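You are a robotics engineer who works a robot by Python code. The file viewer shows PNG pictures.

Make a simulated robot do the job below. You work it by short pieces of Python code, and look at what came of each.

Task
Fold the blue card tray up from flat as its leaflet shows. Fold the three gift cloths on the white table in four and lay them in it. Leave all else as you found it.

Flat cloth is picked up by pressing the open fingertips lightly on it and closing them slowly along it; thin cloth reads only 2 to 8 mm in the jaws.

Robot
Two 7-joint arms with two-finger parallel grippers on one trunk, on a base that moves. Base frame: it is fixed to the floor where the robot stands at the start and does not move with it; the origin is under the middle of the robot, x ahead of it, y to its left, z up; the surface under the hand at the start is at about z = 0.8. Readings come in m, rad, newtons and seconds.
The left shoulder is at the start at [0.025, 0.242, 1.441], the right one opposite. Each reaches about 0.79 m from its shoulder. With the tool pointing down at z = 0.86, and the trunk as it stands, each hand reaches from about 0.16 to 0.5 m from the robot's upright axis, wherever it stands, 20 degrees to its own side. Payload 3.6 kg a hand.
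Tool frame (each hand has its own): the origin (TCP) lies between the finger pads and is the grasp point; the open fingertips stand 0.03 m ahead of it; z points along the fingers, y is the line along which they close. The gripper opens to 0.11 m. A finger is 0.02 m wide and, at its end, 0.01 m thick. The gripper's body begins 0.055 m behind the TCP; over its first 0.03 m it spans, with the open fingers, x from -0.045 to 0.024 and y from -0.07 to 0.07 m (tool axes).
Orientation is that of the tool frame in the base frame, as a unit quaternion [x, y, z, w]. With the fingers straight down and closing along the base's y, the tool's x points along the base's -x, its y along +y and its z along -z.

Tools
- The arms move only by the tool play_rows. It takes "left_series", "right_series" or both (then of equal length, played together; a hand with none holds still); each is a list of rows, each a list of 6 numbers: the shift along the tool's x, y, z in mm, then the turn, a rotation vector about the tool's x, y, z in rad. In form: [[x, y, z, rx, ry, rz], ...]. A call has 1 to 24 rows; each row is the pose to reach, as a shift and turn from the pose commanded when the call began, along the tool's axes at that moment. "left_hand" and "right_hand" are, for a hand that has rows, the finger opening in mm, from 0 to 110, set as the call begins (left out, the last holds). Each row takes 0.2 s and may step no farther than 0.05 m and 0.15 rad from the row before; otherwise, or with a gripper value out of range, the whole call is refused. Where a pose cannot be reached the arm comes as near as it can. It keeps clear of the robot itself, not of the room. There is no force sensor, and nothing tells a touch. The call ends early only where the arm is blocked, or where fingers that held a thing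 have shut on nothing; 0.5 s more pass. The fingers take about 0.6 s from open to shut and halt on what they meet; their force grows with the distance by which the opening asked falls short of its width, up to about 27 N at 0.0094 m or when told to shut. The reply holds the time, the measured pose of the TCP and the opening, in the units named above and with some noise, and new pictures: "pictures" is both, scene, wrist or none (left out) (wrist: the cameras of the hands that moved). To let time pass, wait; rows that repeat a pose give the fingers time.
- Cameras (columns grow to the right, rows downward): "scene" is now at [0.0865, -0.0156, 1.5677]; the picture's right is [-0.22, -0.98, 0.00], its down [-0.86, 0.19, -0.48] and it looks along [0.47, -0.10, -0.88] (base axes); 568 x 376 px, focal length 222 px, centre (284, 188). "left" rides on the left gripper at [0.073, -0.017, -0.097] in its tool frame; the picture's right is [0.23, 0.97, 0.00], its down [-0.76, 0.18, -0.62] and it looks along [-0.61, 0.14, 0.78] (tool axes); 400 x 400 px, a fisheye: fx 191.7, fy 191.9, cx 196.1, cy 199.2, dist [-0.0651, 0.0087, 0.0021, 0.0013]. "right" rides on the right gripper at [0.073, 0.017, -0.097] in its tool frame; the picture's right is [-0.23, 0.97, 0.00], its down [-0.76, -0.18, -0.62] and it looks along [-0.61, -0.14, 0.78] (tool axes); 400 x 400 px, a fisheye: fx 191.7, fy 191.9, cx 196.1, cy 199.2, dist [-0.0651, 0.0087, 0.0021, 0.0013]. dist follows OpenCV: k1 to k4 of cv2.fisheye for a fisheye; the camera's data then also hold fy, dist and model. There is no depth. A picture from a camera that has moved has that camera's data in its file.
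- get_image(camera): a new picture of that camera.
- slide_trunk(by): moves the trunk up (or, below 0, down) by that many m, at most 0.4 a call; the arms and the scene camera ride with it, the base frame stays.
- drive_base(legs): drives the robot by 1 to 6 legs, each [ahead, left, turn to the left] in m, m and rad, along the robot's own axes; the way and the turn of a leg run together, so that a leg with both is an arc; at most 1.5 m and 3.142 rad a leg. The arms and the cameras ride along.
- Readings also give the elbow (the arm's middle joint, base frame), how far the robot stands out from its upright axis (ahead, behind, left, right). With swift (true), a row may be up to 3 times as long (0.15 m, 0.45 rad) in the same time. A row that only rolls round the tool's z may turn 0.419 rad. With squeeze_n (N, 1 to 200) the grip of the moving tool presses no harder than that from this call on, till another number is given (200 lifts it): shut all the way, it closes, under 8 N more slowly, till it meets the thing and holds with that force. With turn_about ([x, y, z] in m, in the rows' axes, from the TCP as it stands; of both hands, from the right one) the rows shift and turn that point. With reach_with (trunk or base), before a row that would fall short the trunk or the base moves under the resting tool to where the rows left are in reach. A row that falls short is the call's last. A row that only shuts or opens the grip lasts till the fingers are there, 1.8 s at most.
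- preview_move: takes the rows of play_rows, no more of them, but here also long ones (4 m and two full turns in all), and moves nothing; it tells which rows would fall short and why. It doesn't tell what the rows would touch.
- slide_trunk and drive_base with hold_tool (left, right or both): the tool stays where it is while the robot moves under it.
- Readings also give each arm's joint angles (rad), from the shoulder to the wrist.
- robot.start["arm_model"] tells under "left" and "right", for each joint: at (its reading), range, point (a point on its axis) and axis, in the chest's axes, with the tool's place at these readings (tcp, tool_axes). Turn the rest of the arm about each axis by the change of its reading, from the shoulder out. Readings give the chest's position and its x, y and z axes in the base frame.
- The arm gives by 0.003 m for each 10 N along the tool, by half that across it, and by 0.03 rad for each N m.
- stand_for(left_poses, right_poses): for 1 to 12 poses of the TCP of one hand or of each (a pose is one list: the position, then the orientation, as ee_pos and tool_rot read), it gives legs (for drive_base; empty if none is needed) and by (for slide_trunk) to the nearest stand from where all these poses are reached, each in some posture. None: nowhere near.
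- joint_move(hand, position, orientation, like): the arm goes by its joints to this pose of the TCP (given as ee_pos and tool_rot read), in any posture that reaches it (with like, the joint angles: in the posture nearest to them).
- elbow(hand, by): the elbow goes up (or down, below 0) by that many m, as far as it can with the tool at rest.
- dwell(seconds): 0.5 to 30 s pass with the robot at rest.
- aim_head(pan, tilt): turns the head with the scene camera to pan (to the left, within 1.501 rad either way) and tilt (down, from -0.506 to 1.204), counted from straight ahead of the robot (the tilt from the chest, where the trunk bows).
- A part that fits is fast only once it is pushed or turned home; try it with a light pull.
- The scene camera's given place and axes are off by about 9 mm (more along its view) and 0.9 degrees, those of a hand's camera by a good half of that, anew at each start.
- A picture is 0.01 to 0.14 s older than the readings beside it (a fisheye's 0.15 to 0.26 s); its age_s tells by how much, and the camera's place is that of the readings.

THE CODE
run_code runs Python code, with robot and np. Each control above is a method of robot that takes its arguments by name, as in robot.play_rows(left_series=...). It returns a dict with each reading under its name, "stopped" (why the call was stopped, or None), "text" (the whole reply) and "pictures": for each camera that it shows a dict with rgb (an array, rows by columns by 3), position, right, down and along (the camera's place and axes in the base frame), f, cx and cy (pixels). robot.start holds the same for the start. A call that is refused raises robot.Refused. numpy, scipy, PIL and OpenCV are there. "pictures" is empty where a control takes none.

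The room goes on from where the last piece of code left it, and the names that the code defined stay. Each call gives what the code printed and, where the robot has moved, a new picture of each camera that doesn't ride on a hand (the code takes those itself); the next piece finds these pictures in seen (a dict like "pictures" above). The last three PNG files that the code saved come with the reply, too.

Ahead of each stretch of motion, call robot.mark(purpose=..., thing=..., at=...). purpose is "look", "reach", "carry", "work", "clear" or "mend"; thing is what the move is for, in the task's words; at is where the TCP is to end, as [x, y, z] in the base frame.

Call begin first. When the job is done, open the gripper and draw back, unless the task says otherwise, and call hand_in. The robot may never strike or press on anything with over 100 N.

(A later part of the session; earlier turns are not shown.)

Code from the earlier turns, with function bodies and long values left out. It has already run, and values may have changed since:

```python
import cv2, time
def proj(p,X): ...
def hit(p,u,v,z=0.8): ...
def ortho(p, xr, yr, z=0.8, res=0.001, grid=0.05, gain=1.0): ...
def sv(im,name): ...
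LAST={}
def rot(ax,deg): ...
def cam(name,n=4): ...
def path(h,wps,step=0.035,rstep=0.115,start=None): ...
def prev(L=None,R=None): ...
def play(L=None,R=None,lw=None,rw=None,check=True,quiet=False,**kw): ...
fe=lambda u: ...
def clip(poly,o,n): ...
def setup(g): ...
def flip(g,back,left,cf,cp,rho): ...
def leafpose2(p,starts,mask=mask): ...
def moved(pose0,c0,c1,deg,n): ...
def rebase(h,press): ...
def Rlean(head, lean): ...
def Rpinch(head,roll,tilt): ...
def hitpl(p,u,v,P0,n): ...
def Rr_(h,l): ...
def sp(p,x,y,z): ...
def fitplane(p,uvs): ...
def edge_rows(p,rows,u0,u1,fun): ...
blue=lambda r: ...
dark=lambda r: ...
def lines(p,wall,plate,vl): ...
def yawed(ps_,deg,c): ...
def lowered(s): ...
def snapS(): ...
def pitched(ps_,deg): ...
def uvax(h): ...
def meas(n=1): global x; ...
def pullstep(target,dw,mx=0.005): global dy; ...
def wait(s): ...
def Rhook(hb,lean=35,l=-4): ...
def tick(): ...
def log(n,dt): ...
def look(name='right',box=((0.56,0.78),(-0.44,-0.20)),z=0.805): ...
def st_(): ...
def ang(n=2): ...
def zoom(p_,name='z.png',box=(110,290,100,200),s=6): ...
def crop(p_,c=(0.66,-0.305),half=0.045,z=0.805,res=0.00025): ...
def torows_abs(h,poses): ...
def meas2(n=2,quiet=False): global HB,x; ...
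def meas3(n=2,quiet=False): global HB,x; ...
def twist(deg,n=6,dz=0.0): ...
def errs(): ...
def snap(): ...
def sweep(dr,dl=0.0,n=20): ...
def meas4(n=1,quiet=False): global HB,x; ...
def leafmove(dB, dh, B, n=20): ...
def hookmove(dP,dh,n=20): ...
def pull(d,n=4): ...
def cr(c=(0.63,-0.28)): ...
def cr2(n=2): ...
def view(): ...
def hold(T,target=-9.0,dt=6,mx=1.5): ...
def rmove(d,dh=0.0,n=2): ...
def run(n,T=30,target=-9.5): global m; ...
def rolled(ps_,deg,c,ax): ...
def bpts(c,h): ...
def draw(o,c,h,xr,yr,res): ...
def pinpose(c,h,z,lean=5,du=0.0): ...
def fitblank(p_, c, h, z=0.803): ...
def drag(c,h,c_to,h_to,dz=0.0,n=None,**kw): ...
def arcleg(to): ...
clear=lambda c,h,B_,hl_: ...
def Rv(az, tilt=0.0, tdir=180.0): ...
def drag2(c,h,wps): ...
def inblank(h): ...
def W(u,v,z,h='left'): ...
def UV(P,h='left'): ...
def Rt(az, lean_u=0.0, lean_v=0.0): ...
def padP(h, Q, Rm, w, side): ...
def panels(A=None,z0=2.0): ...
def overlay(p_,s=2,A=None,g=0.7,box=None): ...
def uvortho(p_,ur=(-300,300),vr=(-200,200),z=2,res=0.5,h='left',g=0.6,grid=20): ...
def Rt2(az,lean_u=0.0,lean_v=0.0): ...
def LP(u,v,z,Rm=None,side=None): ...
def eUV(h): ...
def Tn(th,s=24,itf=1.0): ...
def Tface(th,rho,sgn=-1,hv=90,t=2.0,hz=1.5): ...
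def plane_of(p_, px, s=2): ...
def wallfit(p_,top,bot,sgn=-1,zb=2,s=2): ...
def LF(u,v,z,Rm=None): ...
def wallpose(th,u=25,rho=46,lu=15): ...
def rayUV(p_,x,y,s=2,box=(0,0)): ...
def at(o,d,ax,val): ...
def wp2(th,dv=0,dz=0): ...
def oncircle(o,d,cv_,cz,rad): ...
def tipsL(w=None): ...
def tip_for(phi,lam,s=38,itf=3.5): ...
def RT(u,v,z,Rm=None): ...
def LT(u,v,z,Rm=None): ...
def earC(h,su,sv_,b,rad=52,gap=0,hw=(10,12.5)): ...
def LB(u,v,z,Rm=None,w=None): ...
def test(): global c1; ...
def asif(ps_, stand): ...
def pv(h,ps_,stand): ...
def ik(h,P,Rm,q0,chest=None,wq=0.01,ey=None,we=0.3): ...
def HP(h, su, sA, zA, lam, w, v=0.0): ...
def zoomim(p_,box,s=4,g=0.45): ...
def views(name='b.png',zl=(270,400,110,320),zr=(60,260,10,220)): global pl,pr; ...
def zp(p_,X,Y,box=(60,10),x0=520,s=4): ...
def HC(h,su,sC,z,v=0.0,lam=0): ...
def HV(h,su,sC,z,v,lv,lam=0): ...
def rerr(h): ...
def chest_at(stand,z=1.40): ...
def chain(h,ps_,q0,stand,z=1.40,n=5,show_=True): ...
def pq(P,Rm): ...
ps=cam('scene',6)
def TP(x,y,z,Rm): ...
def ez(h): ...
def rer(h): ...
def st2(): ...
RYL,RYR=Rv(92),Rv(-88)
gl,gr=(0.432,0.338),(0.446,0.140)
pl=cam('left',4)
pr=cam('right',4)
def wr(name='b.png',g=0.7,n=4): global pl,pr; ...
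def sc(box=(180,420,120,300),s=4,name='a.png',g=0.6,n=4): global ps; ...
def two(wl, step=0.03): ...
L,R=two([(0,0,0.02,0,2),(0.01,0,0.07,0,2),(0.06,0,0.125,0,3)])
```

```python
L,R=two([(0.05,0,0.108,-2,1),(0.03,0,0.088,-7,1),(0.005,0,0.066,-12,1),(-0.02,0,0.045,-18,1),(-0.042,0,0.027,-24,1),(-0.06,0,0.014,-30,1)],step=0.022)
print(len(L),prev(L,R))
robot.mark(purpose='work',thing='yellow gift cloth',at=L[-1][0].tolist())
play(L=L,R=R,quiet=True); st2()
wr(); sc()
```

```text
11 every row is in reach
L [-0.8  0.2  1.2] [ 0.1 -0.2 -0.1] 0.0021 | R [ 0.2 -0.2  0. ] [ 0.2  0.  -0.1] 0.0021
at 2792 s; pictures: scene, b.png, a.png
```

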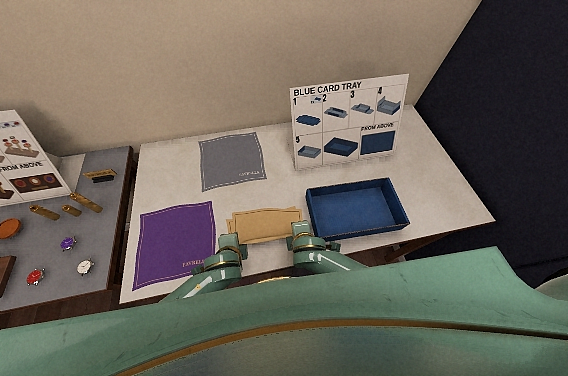

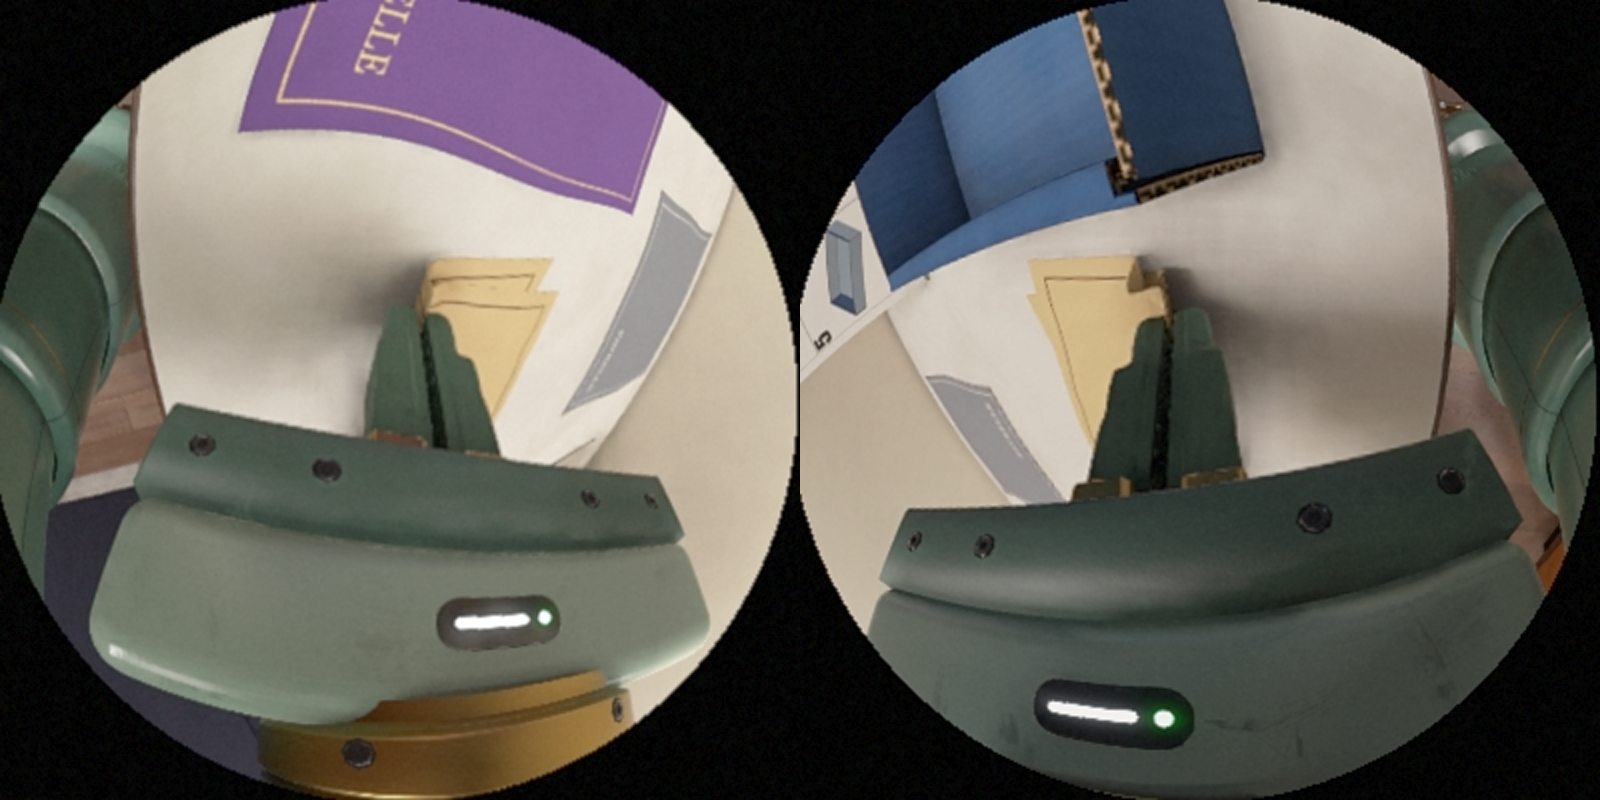

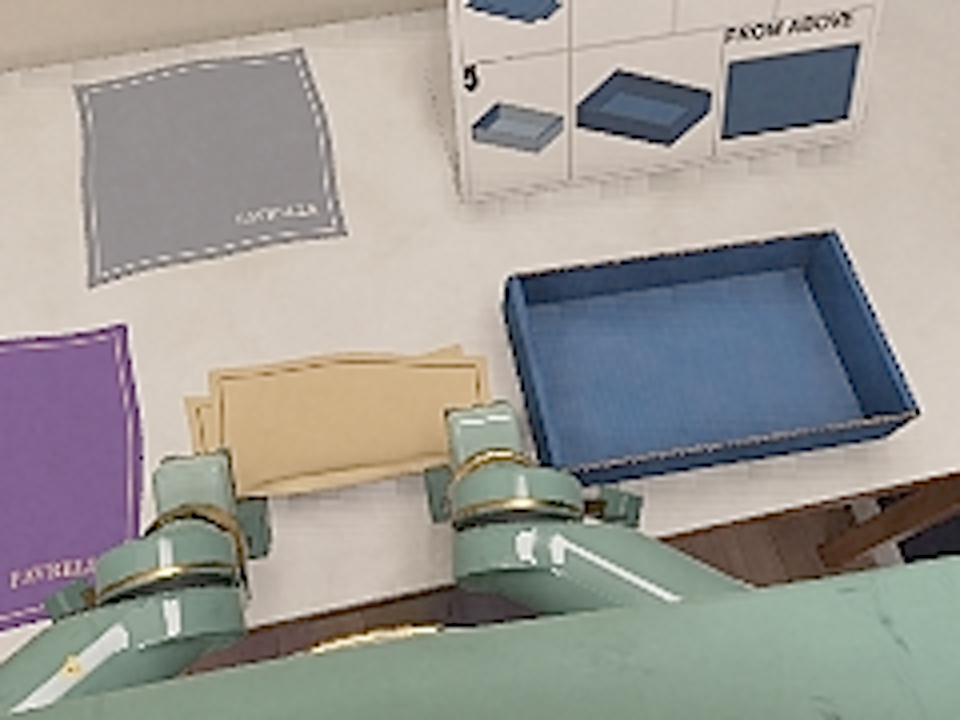

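```python
L,R=two([(-0.06,0,0.014,-30,2),(-0.078,0,0.022,-30,1),(-0.09,0,0.05,-22,1),(-0.06,0,0.11,-5,2)],step=0.035)
print(len(L),prev(L,R))
robot.mark(purpose='clear',thing='yellow gift cloth',at=L[-1][0].tolist())
play(L=L,R=R,lw=24,rw=24,quiet=True); st2()
wr(); sc()
box=((0.30,0.55),(0.07,0.40))
sv(np.hstack([ortho(p_,box[0],box[1],0.803,0.0006,0.05) for p_ in(pl,ps,pr)]),'c.png')
```

```text
8 every row is in reach
L [-0.7 -0.2  0.8] [ 0.  -0.1  0. ] 0.0241 | R [-0.4 -0.3  0.5] [ 0.1  0.1 -0.2] 0.0241
at 2795 s; pictures: scene, b.png, a.png, c.png
```

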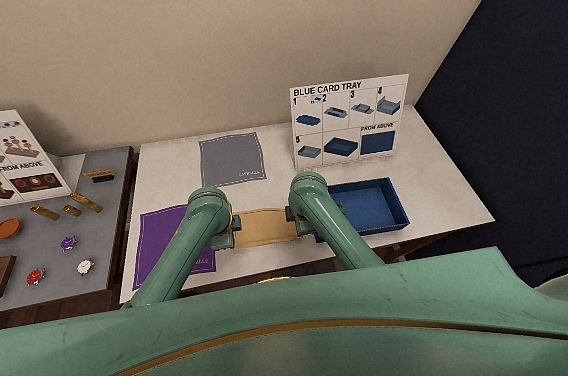

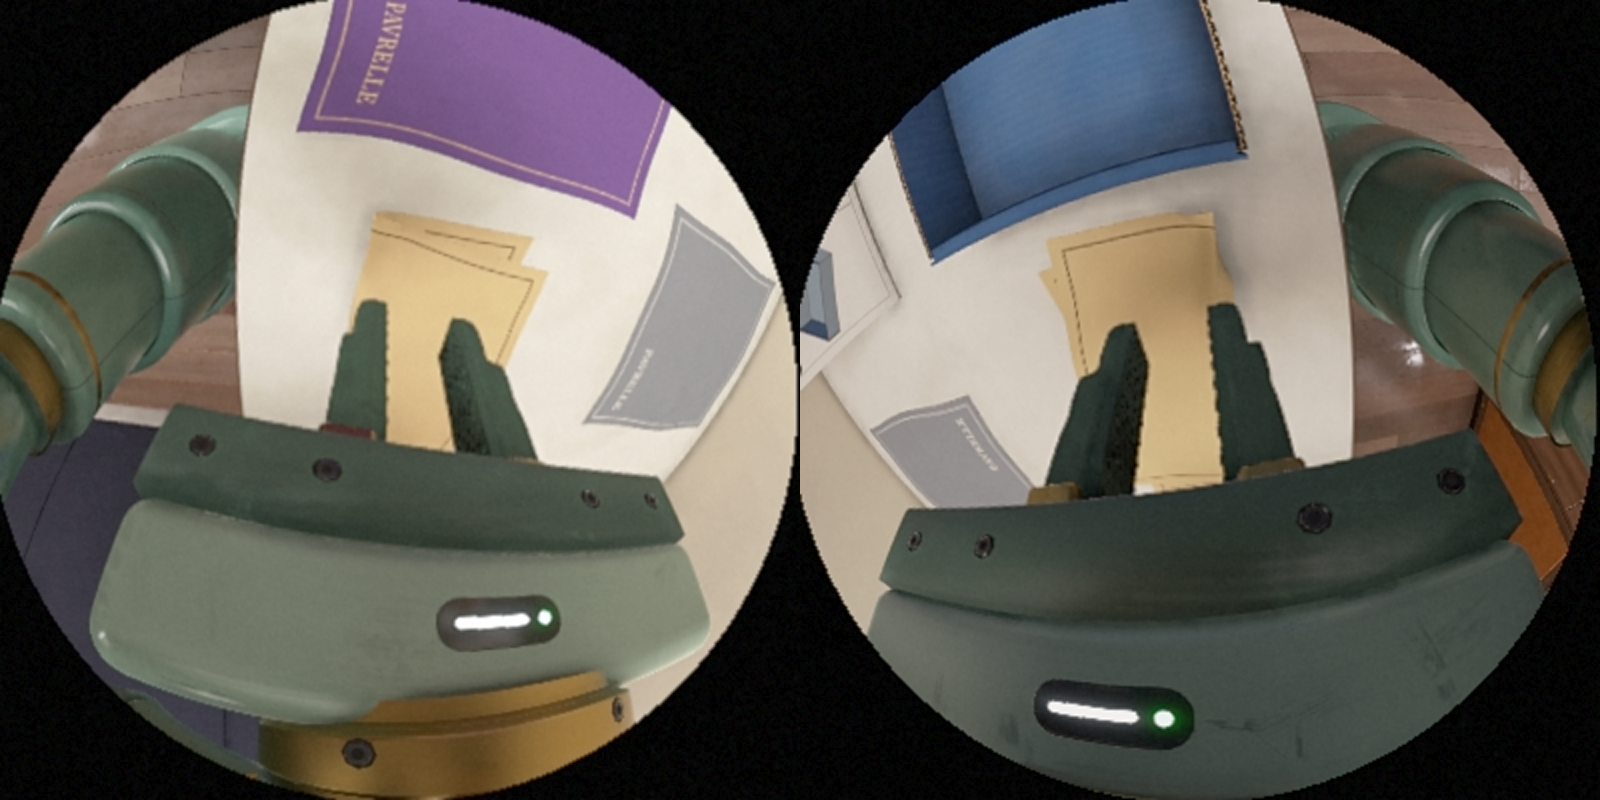

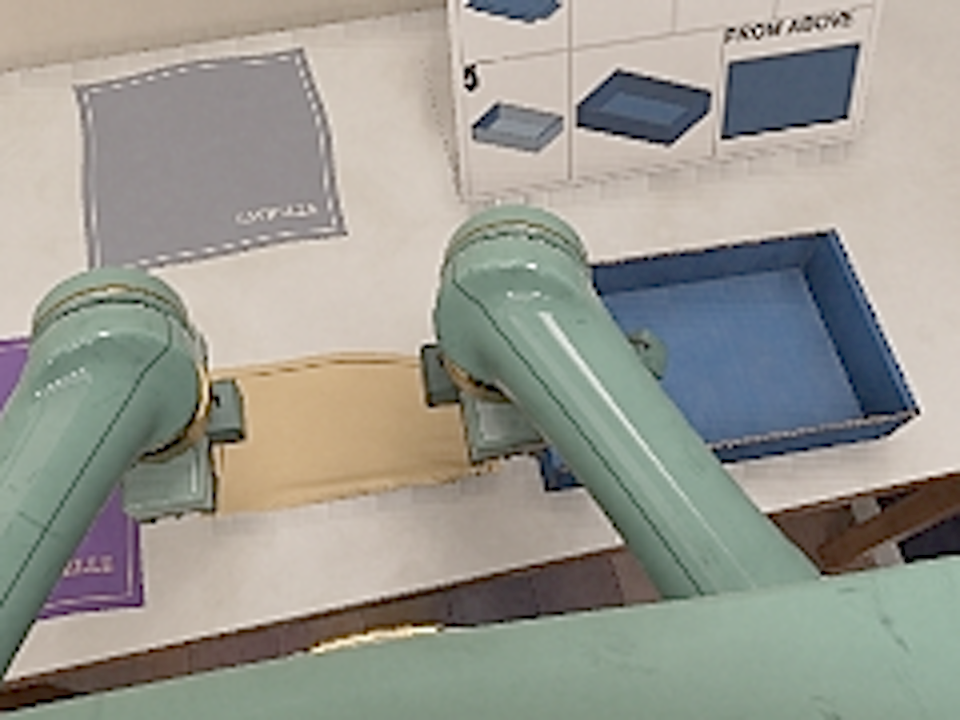

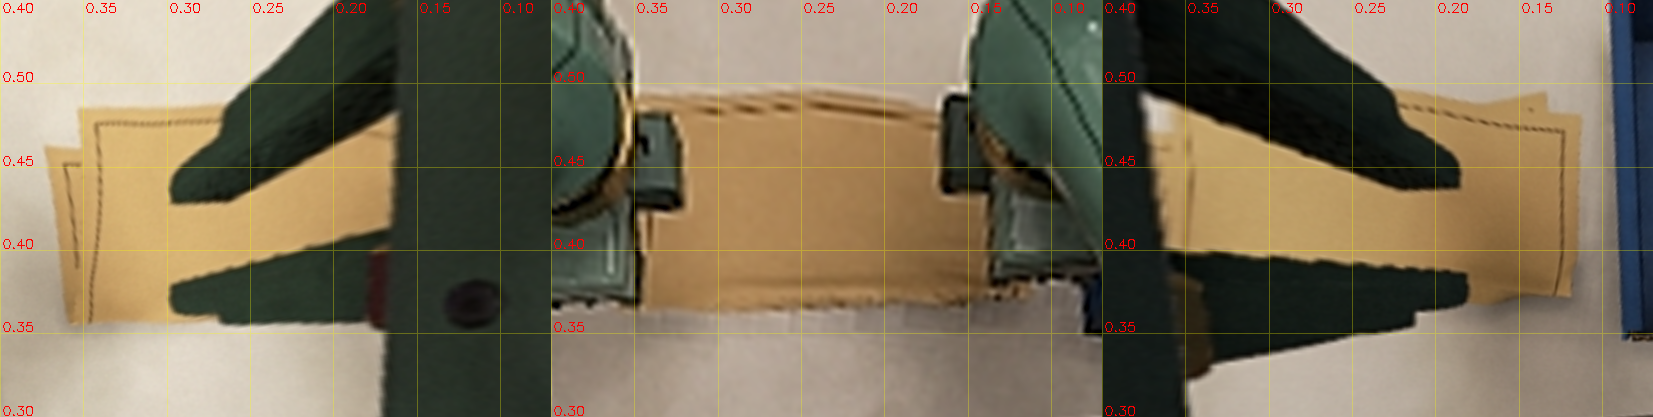

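```python
def ort(p_,xr,yr,z,res=0.00025,grid=0.01,g=0.8):
    xs=np.arange(xr[1],xr[0],-res); ys=np.arange(yr[1],yr[0],-res)
    Y,X=np.meshgrid(ys,xs); P=np.stack([X,Y,np.full_like(X,z)],-1); uv=proj(p_,P).astype(np.float32)
    im=cv2.remap(p_['rgb'],uv[...,0],uv[...,1],cv2.INTER_CUBIC); im=(255*(im/255.)**g).astype(np.uint8); ov=im.copy()
    gx=np.arange(np.ceil(xr[0]/grid),xr[1]/grid); gy=np.arange(np.ceil(yr[0]/grid),yr[1]/grid)
    for k in gx: r=int(round((xr[1]-k*grid)/res)); cv2.line(ov,(0,r),(im.shape[1],r),(0,200,255),1)
    for k in gy: c=int(round((yr[1]-k*grid)/res)); cv2.line(ov,(c,0),(c,im.shape[0]),(0,200,255),1)
    im=cv2.addWeighted(im,0.75,ov,0.25,0)
    for k in gx:
        if k%2==0: cv2.putText(im,'%d'%round(k*grid*1000),(2,int((xr[1]-k*grid)/res)+4),0,0.45,(255,0,0),1)
    for k in gy:
        if k%2==0: cv2.putText(im,'%d'%round(k*grid*1000),(int((yr[1]-k*grid)/res)-13,12),0,0.45,(255,0,0),1)
    return im
wr(n=8)
sv(np.hstack([ort(pl,(0.34,0.52),(0.24,0.40),0.8015),ort(pr,(0.34,0.52),(0.08,0.24),0.8035)]),'c.png')
```

```text
at 2795 s; pictures: b.png, c.png
```

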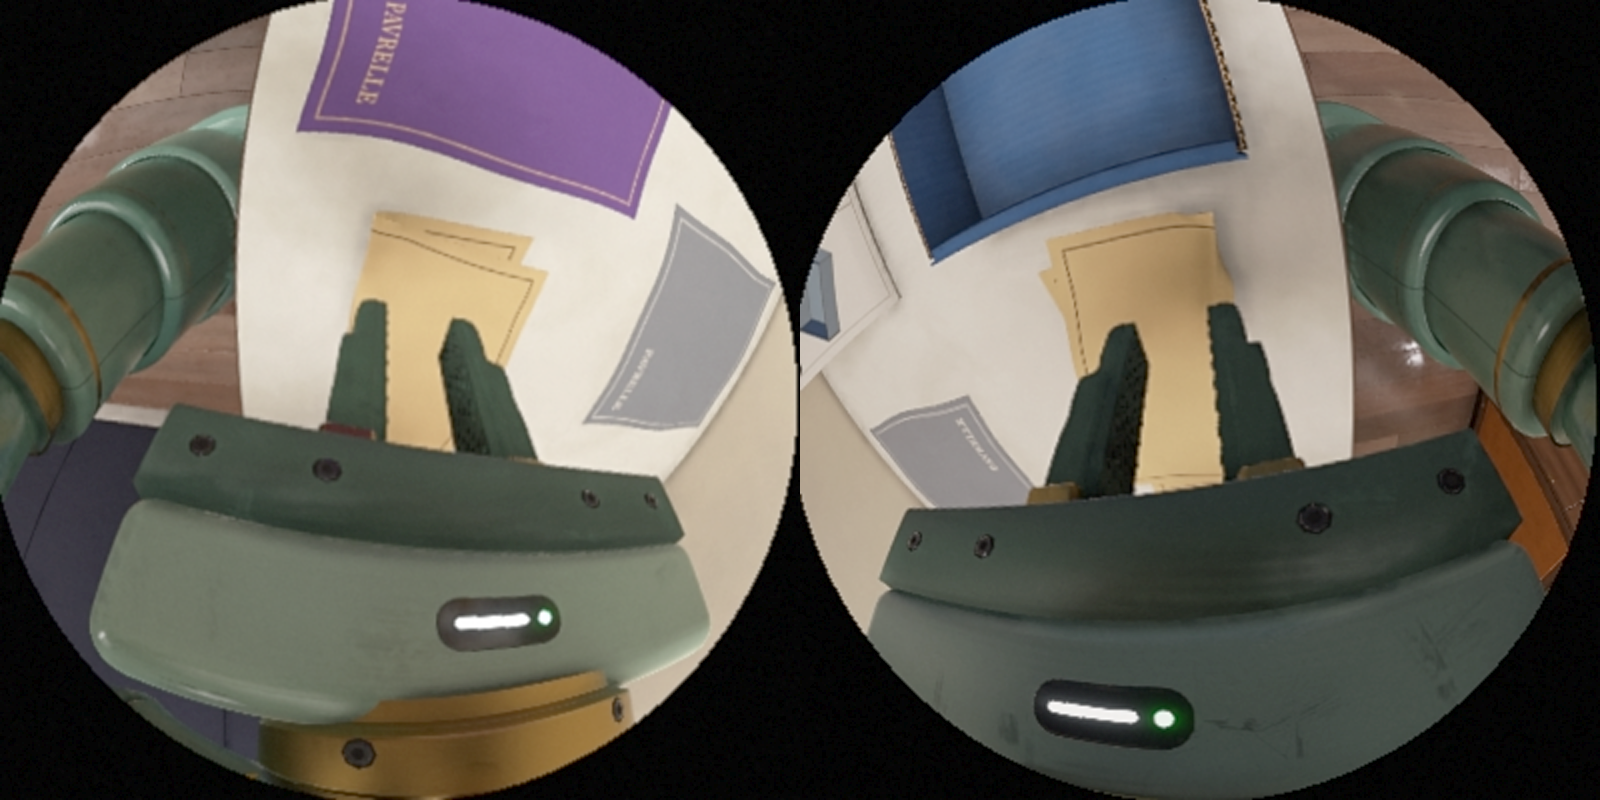

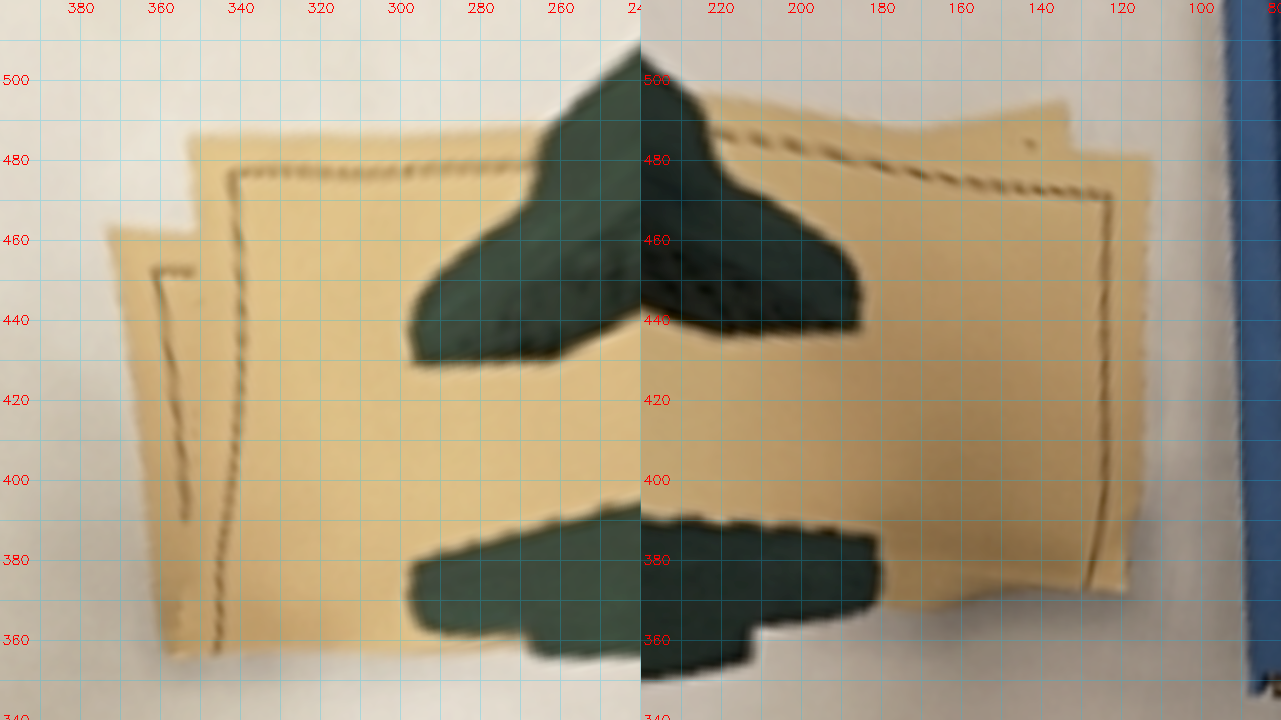

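```python
ZC={'left':0.8008,'right':0.8028}
RmL,RmR=Rv(-1),Rv(-90)
aL,aR=(0.4835,0.332),(0.463,0.1125)
L=path('left',[TP(0.48,0.333,0.84,RmL),TP(*aL,ZC['left']+0.006,RmL)+(2,)],rstep=0.2)
R=path('right',[TP(0.46,0.115,0.85,RmR)+(len(L)-3,),TP(*aR,ZC['right']+0.006,RmR)+(3,)])
print(len(L),len(R))
L=path('left',[TP(0.48,0.333,0.84,RmL),TP(*aL,ZC['left']+0.006,RmL)+(2,)],rstep=0.14)
R=path('right',[TP(0.46,0.115,0.85,RmR)+(len(L)-3,),TP(*aR,ZC['right']+0.006,RmR)+(3,)])
robot.mark(purpose='mend',thing='yellow gift cloth',at=L[-1][0].tolist())
play(L=L,R=R,lw=30,rw=30,quiet=True); st2()
wr()
sv(np.hstack([ort(pl,(0.42,0.52),(0.28,0.39),0.8015,0.00016),ort(pr,(0.42,0.52),(0.08,0.17),0.8035,0.00016)]),'c.png')
```

```text
11 11
L [-0.1  0.4  0.8] [ 0.   0.2 -0.1] 0.0301 | R [ 0.4 -0.5 -0.2] [ 0.  -0.2  0. ] 0.0301
at 2798 s; pictures: scene, b.png, c.png
```

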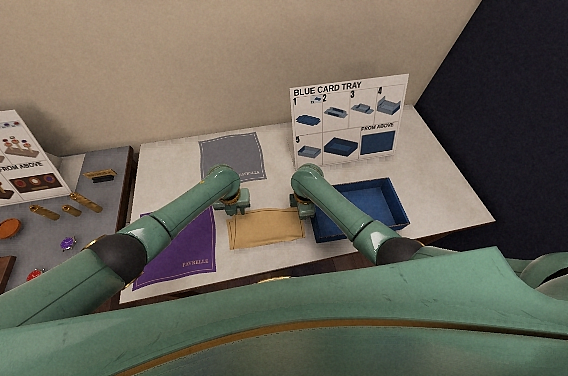

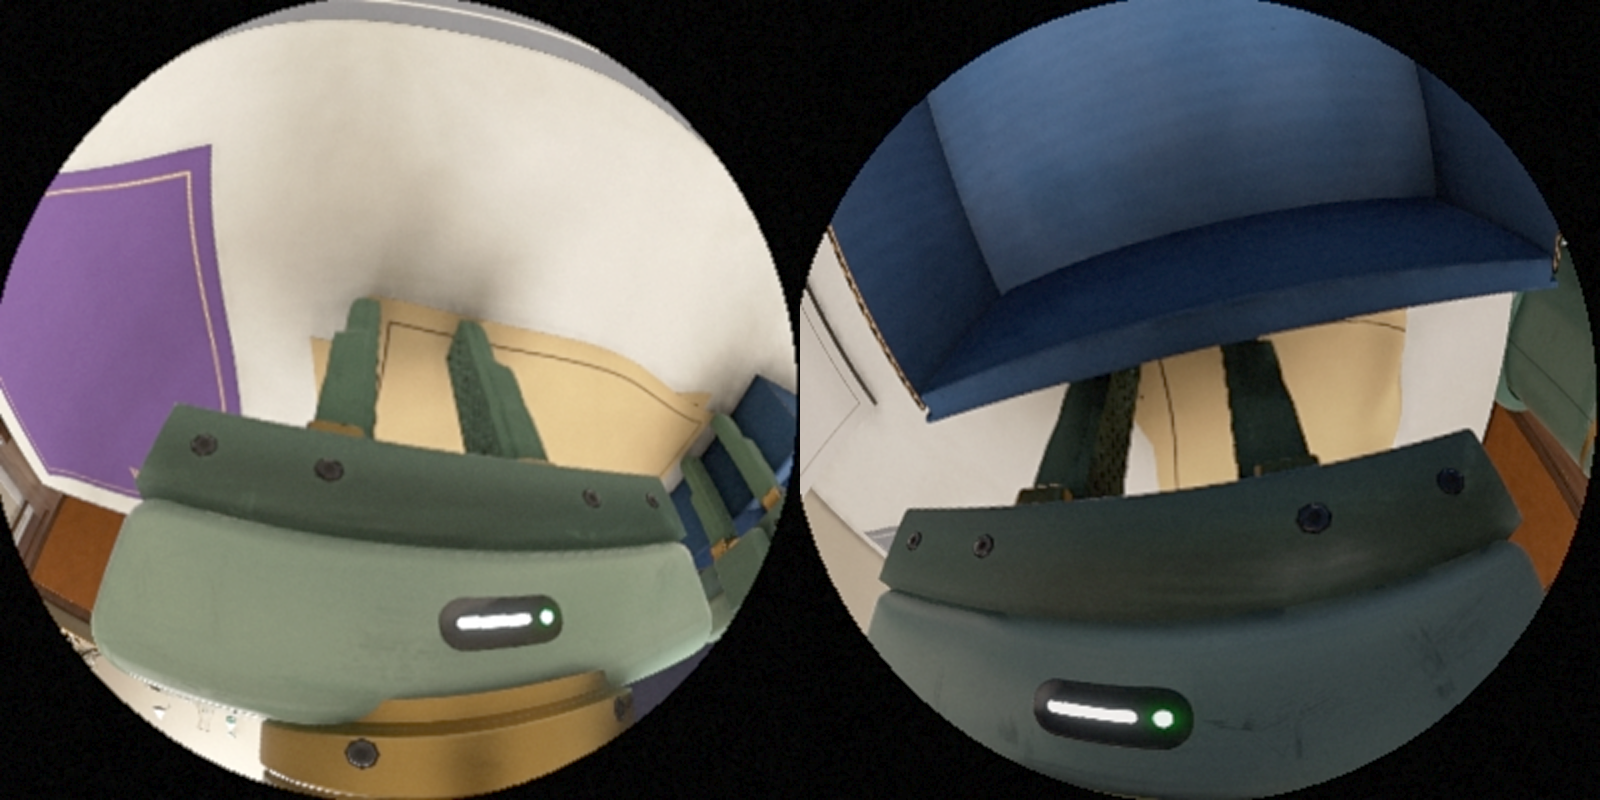

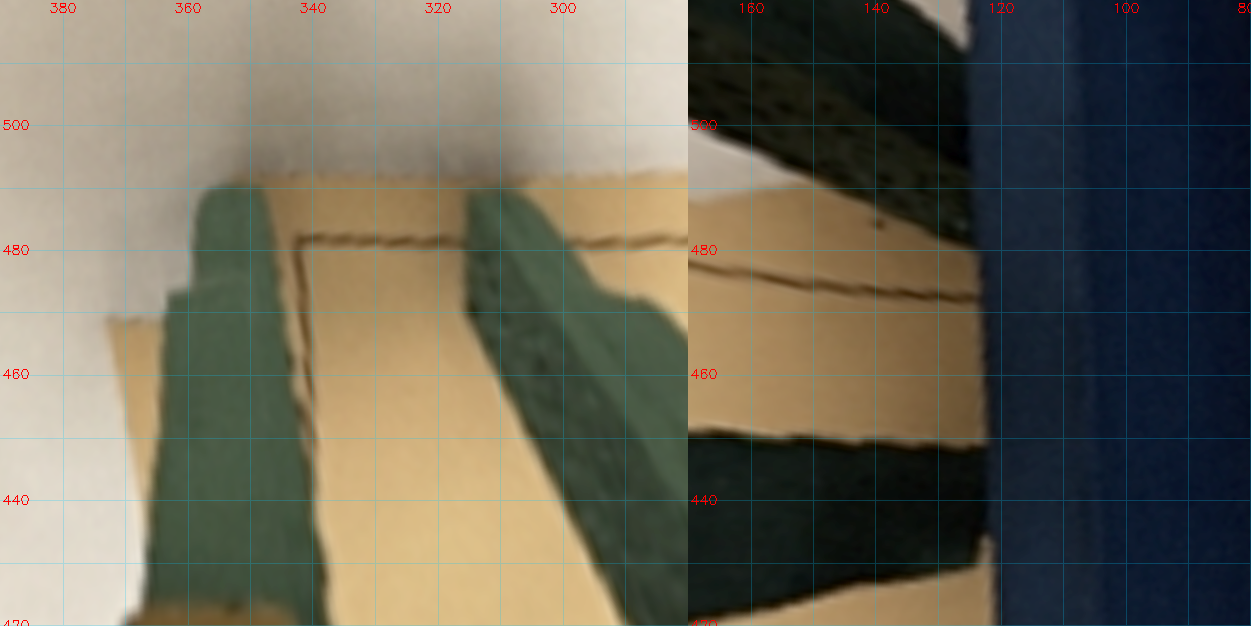

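```python
aL=(0.486,0.332)
L=path('left',[TP(*aL,ZC['left']-0.002,RmL)+(2,)]); R=path('right',[TP(*aR,ZC['right']-0.002,RmR)+(2,)])
play(L=L,R=R,quiet=True); st2()
```

```text
L [-0.5  0.   1.6] [ 0.   0.2 -0.1] 0.03 | R [ 1.1 -0.4  2.2] [ 0.1 -0.4  0. ] 0.03
at 2799 s; pictures: scene
```

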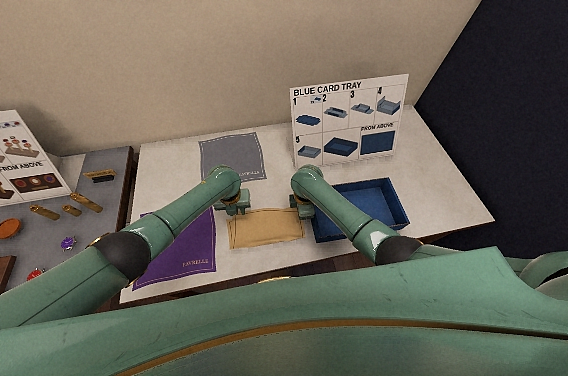

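```python
L=path('left',[TP(aL[0],aL[1],ZC['left']-0.003,RmL),TP(aL[0],aL[1]-0.011,ZC['left']-0.003,RmL)+(8,)]); R=path('right',[TP(*aR,ZC['right']-0.0018,RmR)+(9,)])
play(L=L,R=R,lw=0,rw=0,squeeze_n=7.5,quiet=True); st2(); print(LAST['t'])
wr(); sc()
```

```text
L [0.5 0.7 2.7] [-0.1 -0.1 -0.1] 0.0015 | R [ 1.  -0.1  1.9] [ 0.2 -0.3 -0.2] 0.0
2801.1
at 2801 s; pictures: scene, b.png, a.png
```

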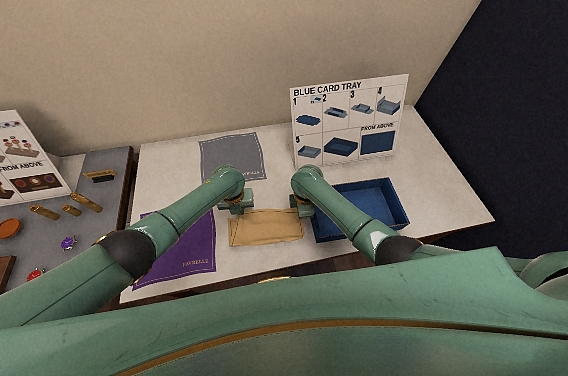

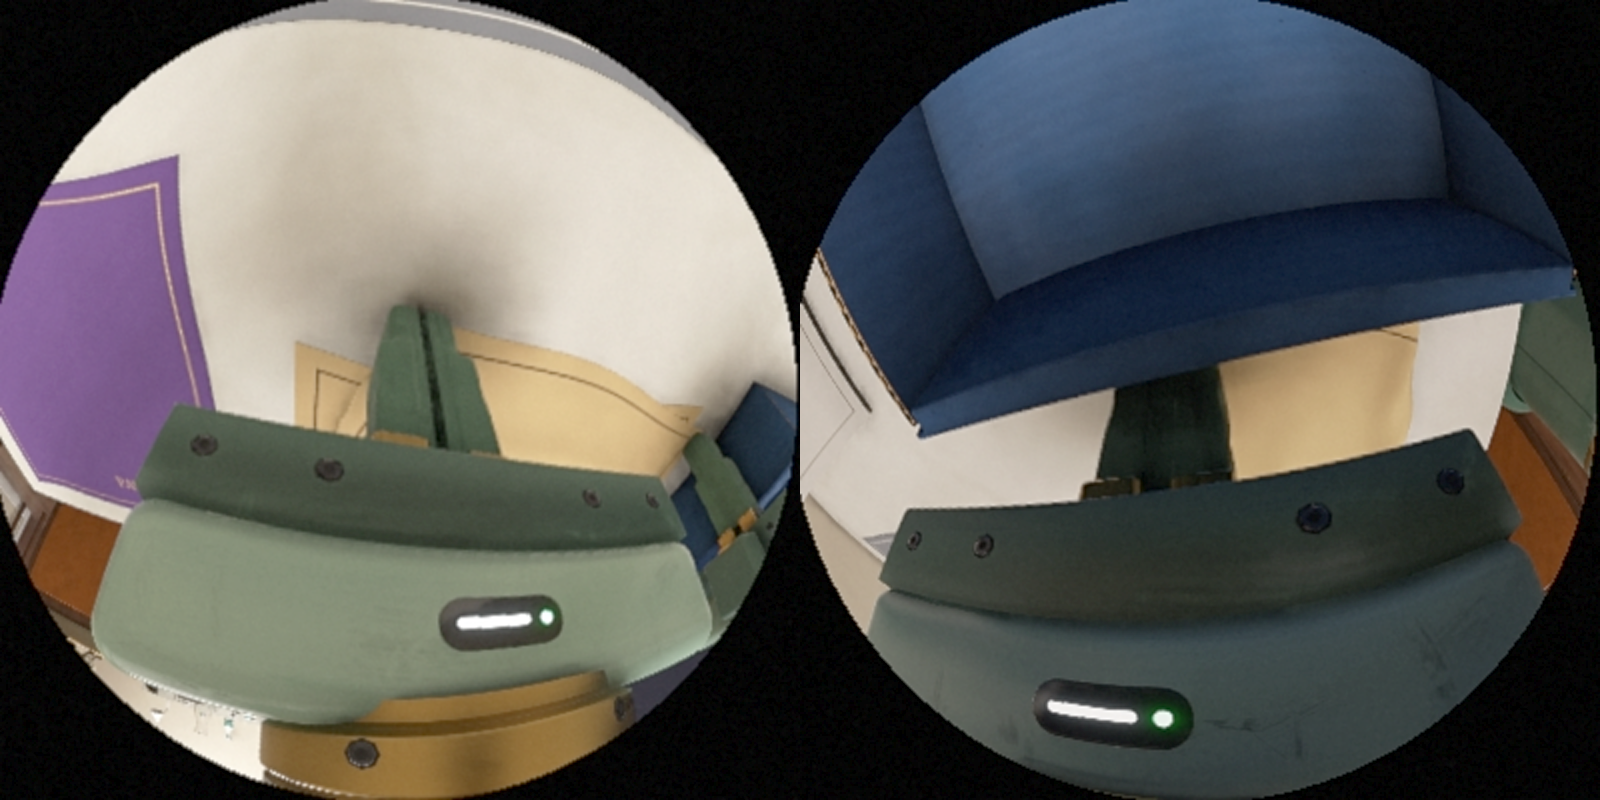

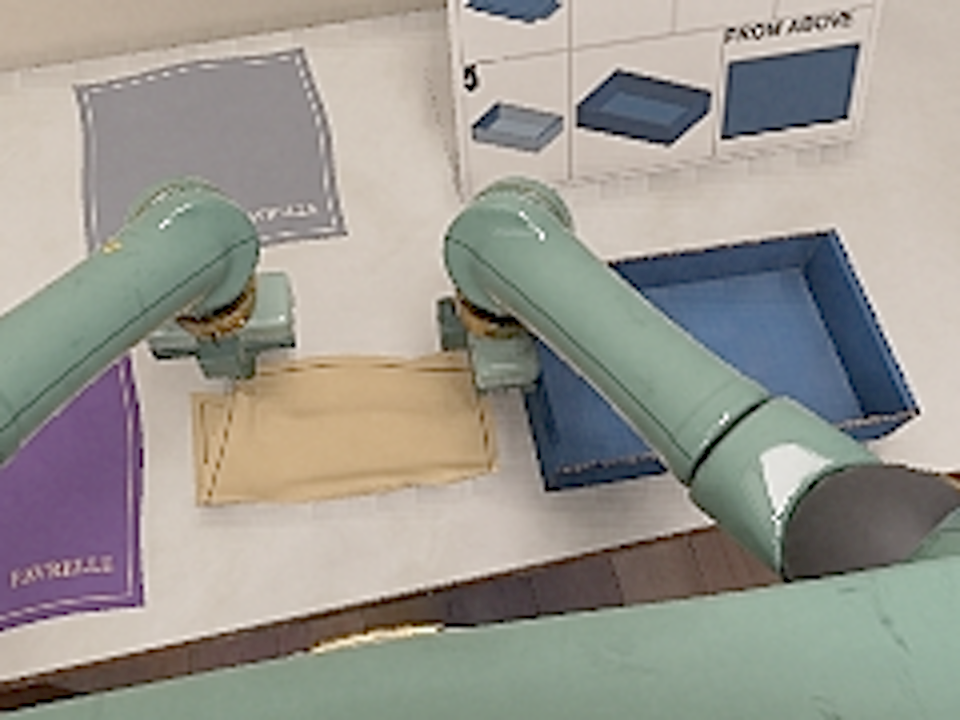

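```python
wr(n=8); ps=cam('scene',10)
sv(np.hstack([ort(pl,(0.33,0.53),(0.08,0.40),0.802,0.0004),ort(ps,(0.33,0.53),(0.08,0.40),0.802,0.0004)]),'c.png')
sv(zoomim(pl,(230,400,150,270),7,0.8),'a.png')
```

```text
at 2801 s; pictures: b.png, c.png, a.png
```

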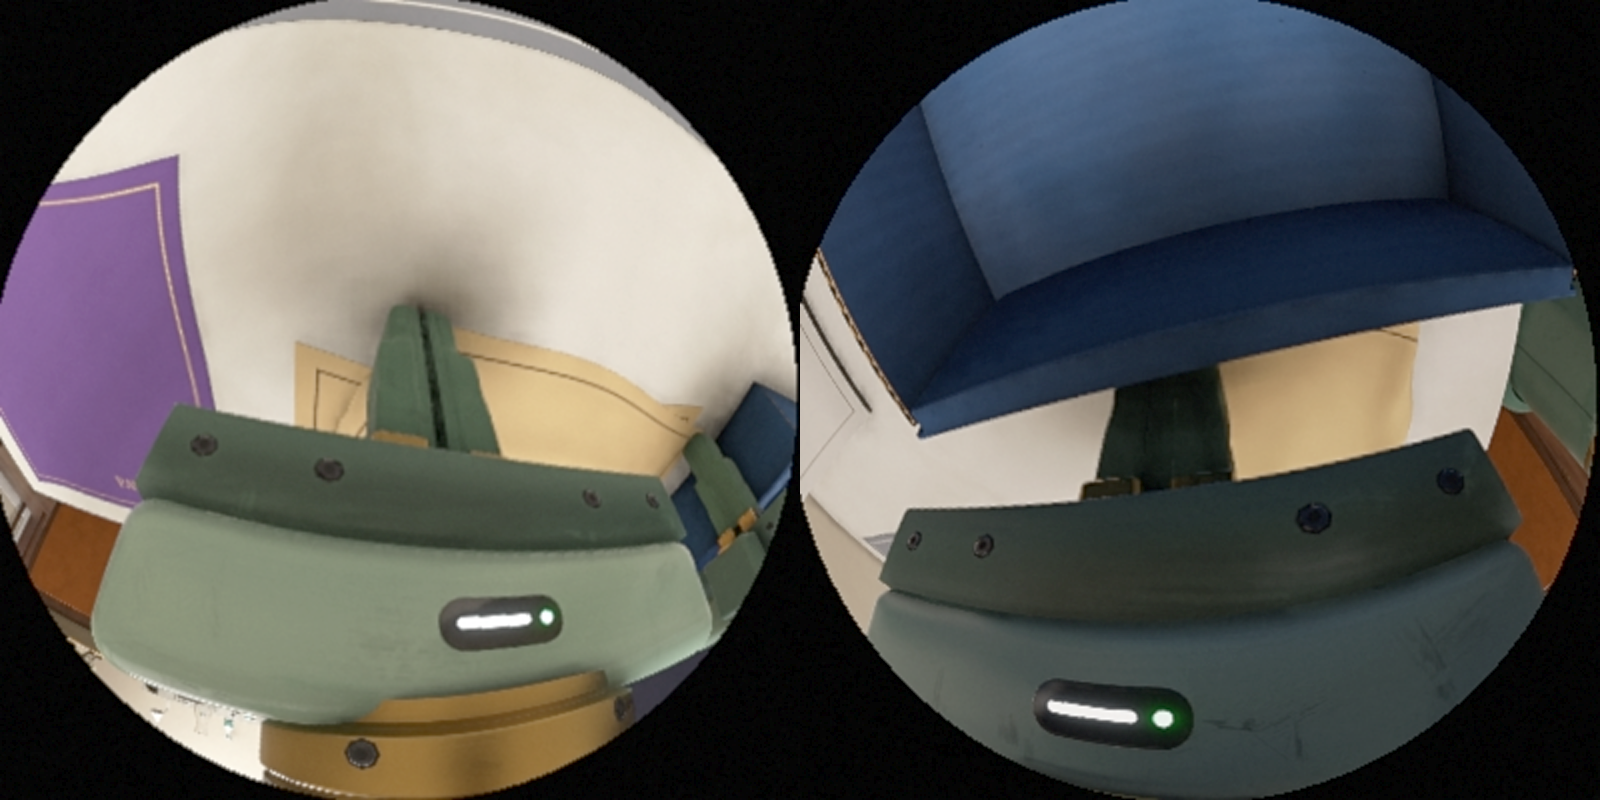

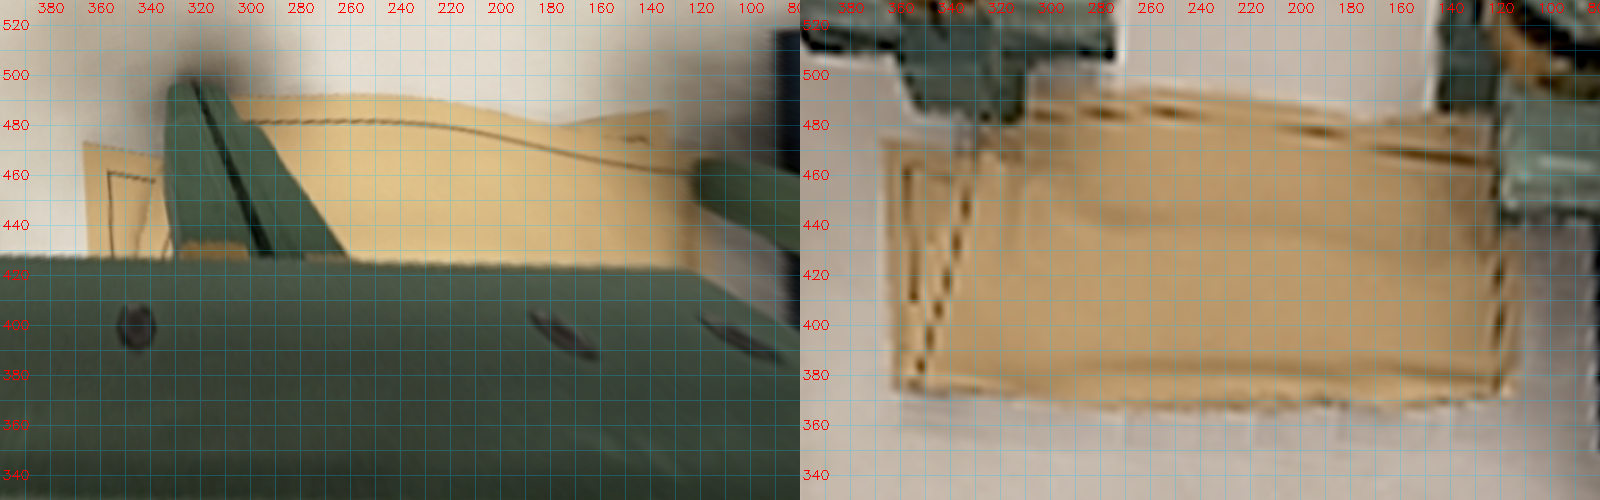

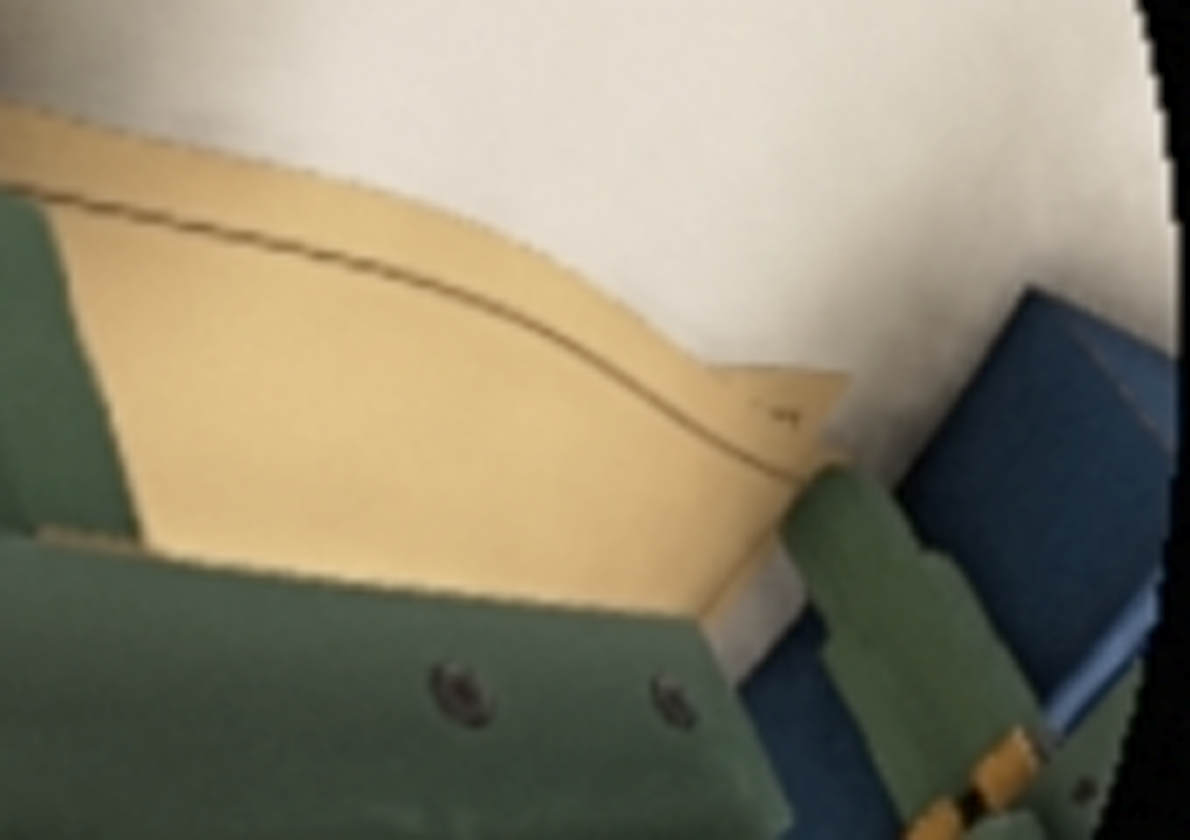

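```python
RmL2=Rv(3)
L=path('left',[TP(0.486,0.322,0.812,RmL)+(2,),TP(0.480,0.328,0.818,RmL2)+(3,),TP(0.477,0.335,0.812,RmL2)+(3,)])
R=path('right',[TP(aR[0],aR[1],ZC['right']-0.001,RmR),TP(aR[0]+0.015,aR[1]+0.006,ZC['right']-0.001,RmR)+(4,),TP(aR[0]+0.015,aR[1]+0.006,0.825,RmR),TP(aR[0]+0.0,aR[1]+0.025,0.87,RmR)+(2,)])
robot.mark(purpose='mend',thing='yellow gift cloth',at=L[-1][0].tolist())
play(L=L,R=R,squeeze_n=20,quiet=True); st2()
wr(n=6); ps=cam('scene',8)
sv(np.hstack([ort(pl,(0.33,0.53),(0.08,0.40),0.802,0.0004),ort(ps,(0.33,0.53),(0.08,0.40),0.802,0.0004)]),'c.png')
sv(ort(pr,(0.34,0.52),(0.08,0.24),0.8035),'a.png')
```

```text
L [-0.2 -0.1  0.6] [-0.1  0.1 -0. ] 0.0015 | R [ 0.   0.7 -0.3] [ 0.2  0.  -0.2] 0.0
at 2804 s; pictures: scene, b.png, c.png, a.png
```

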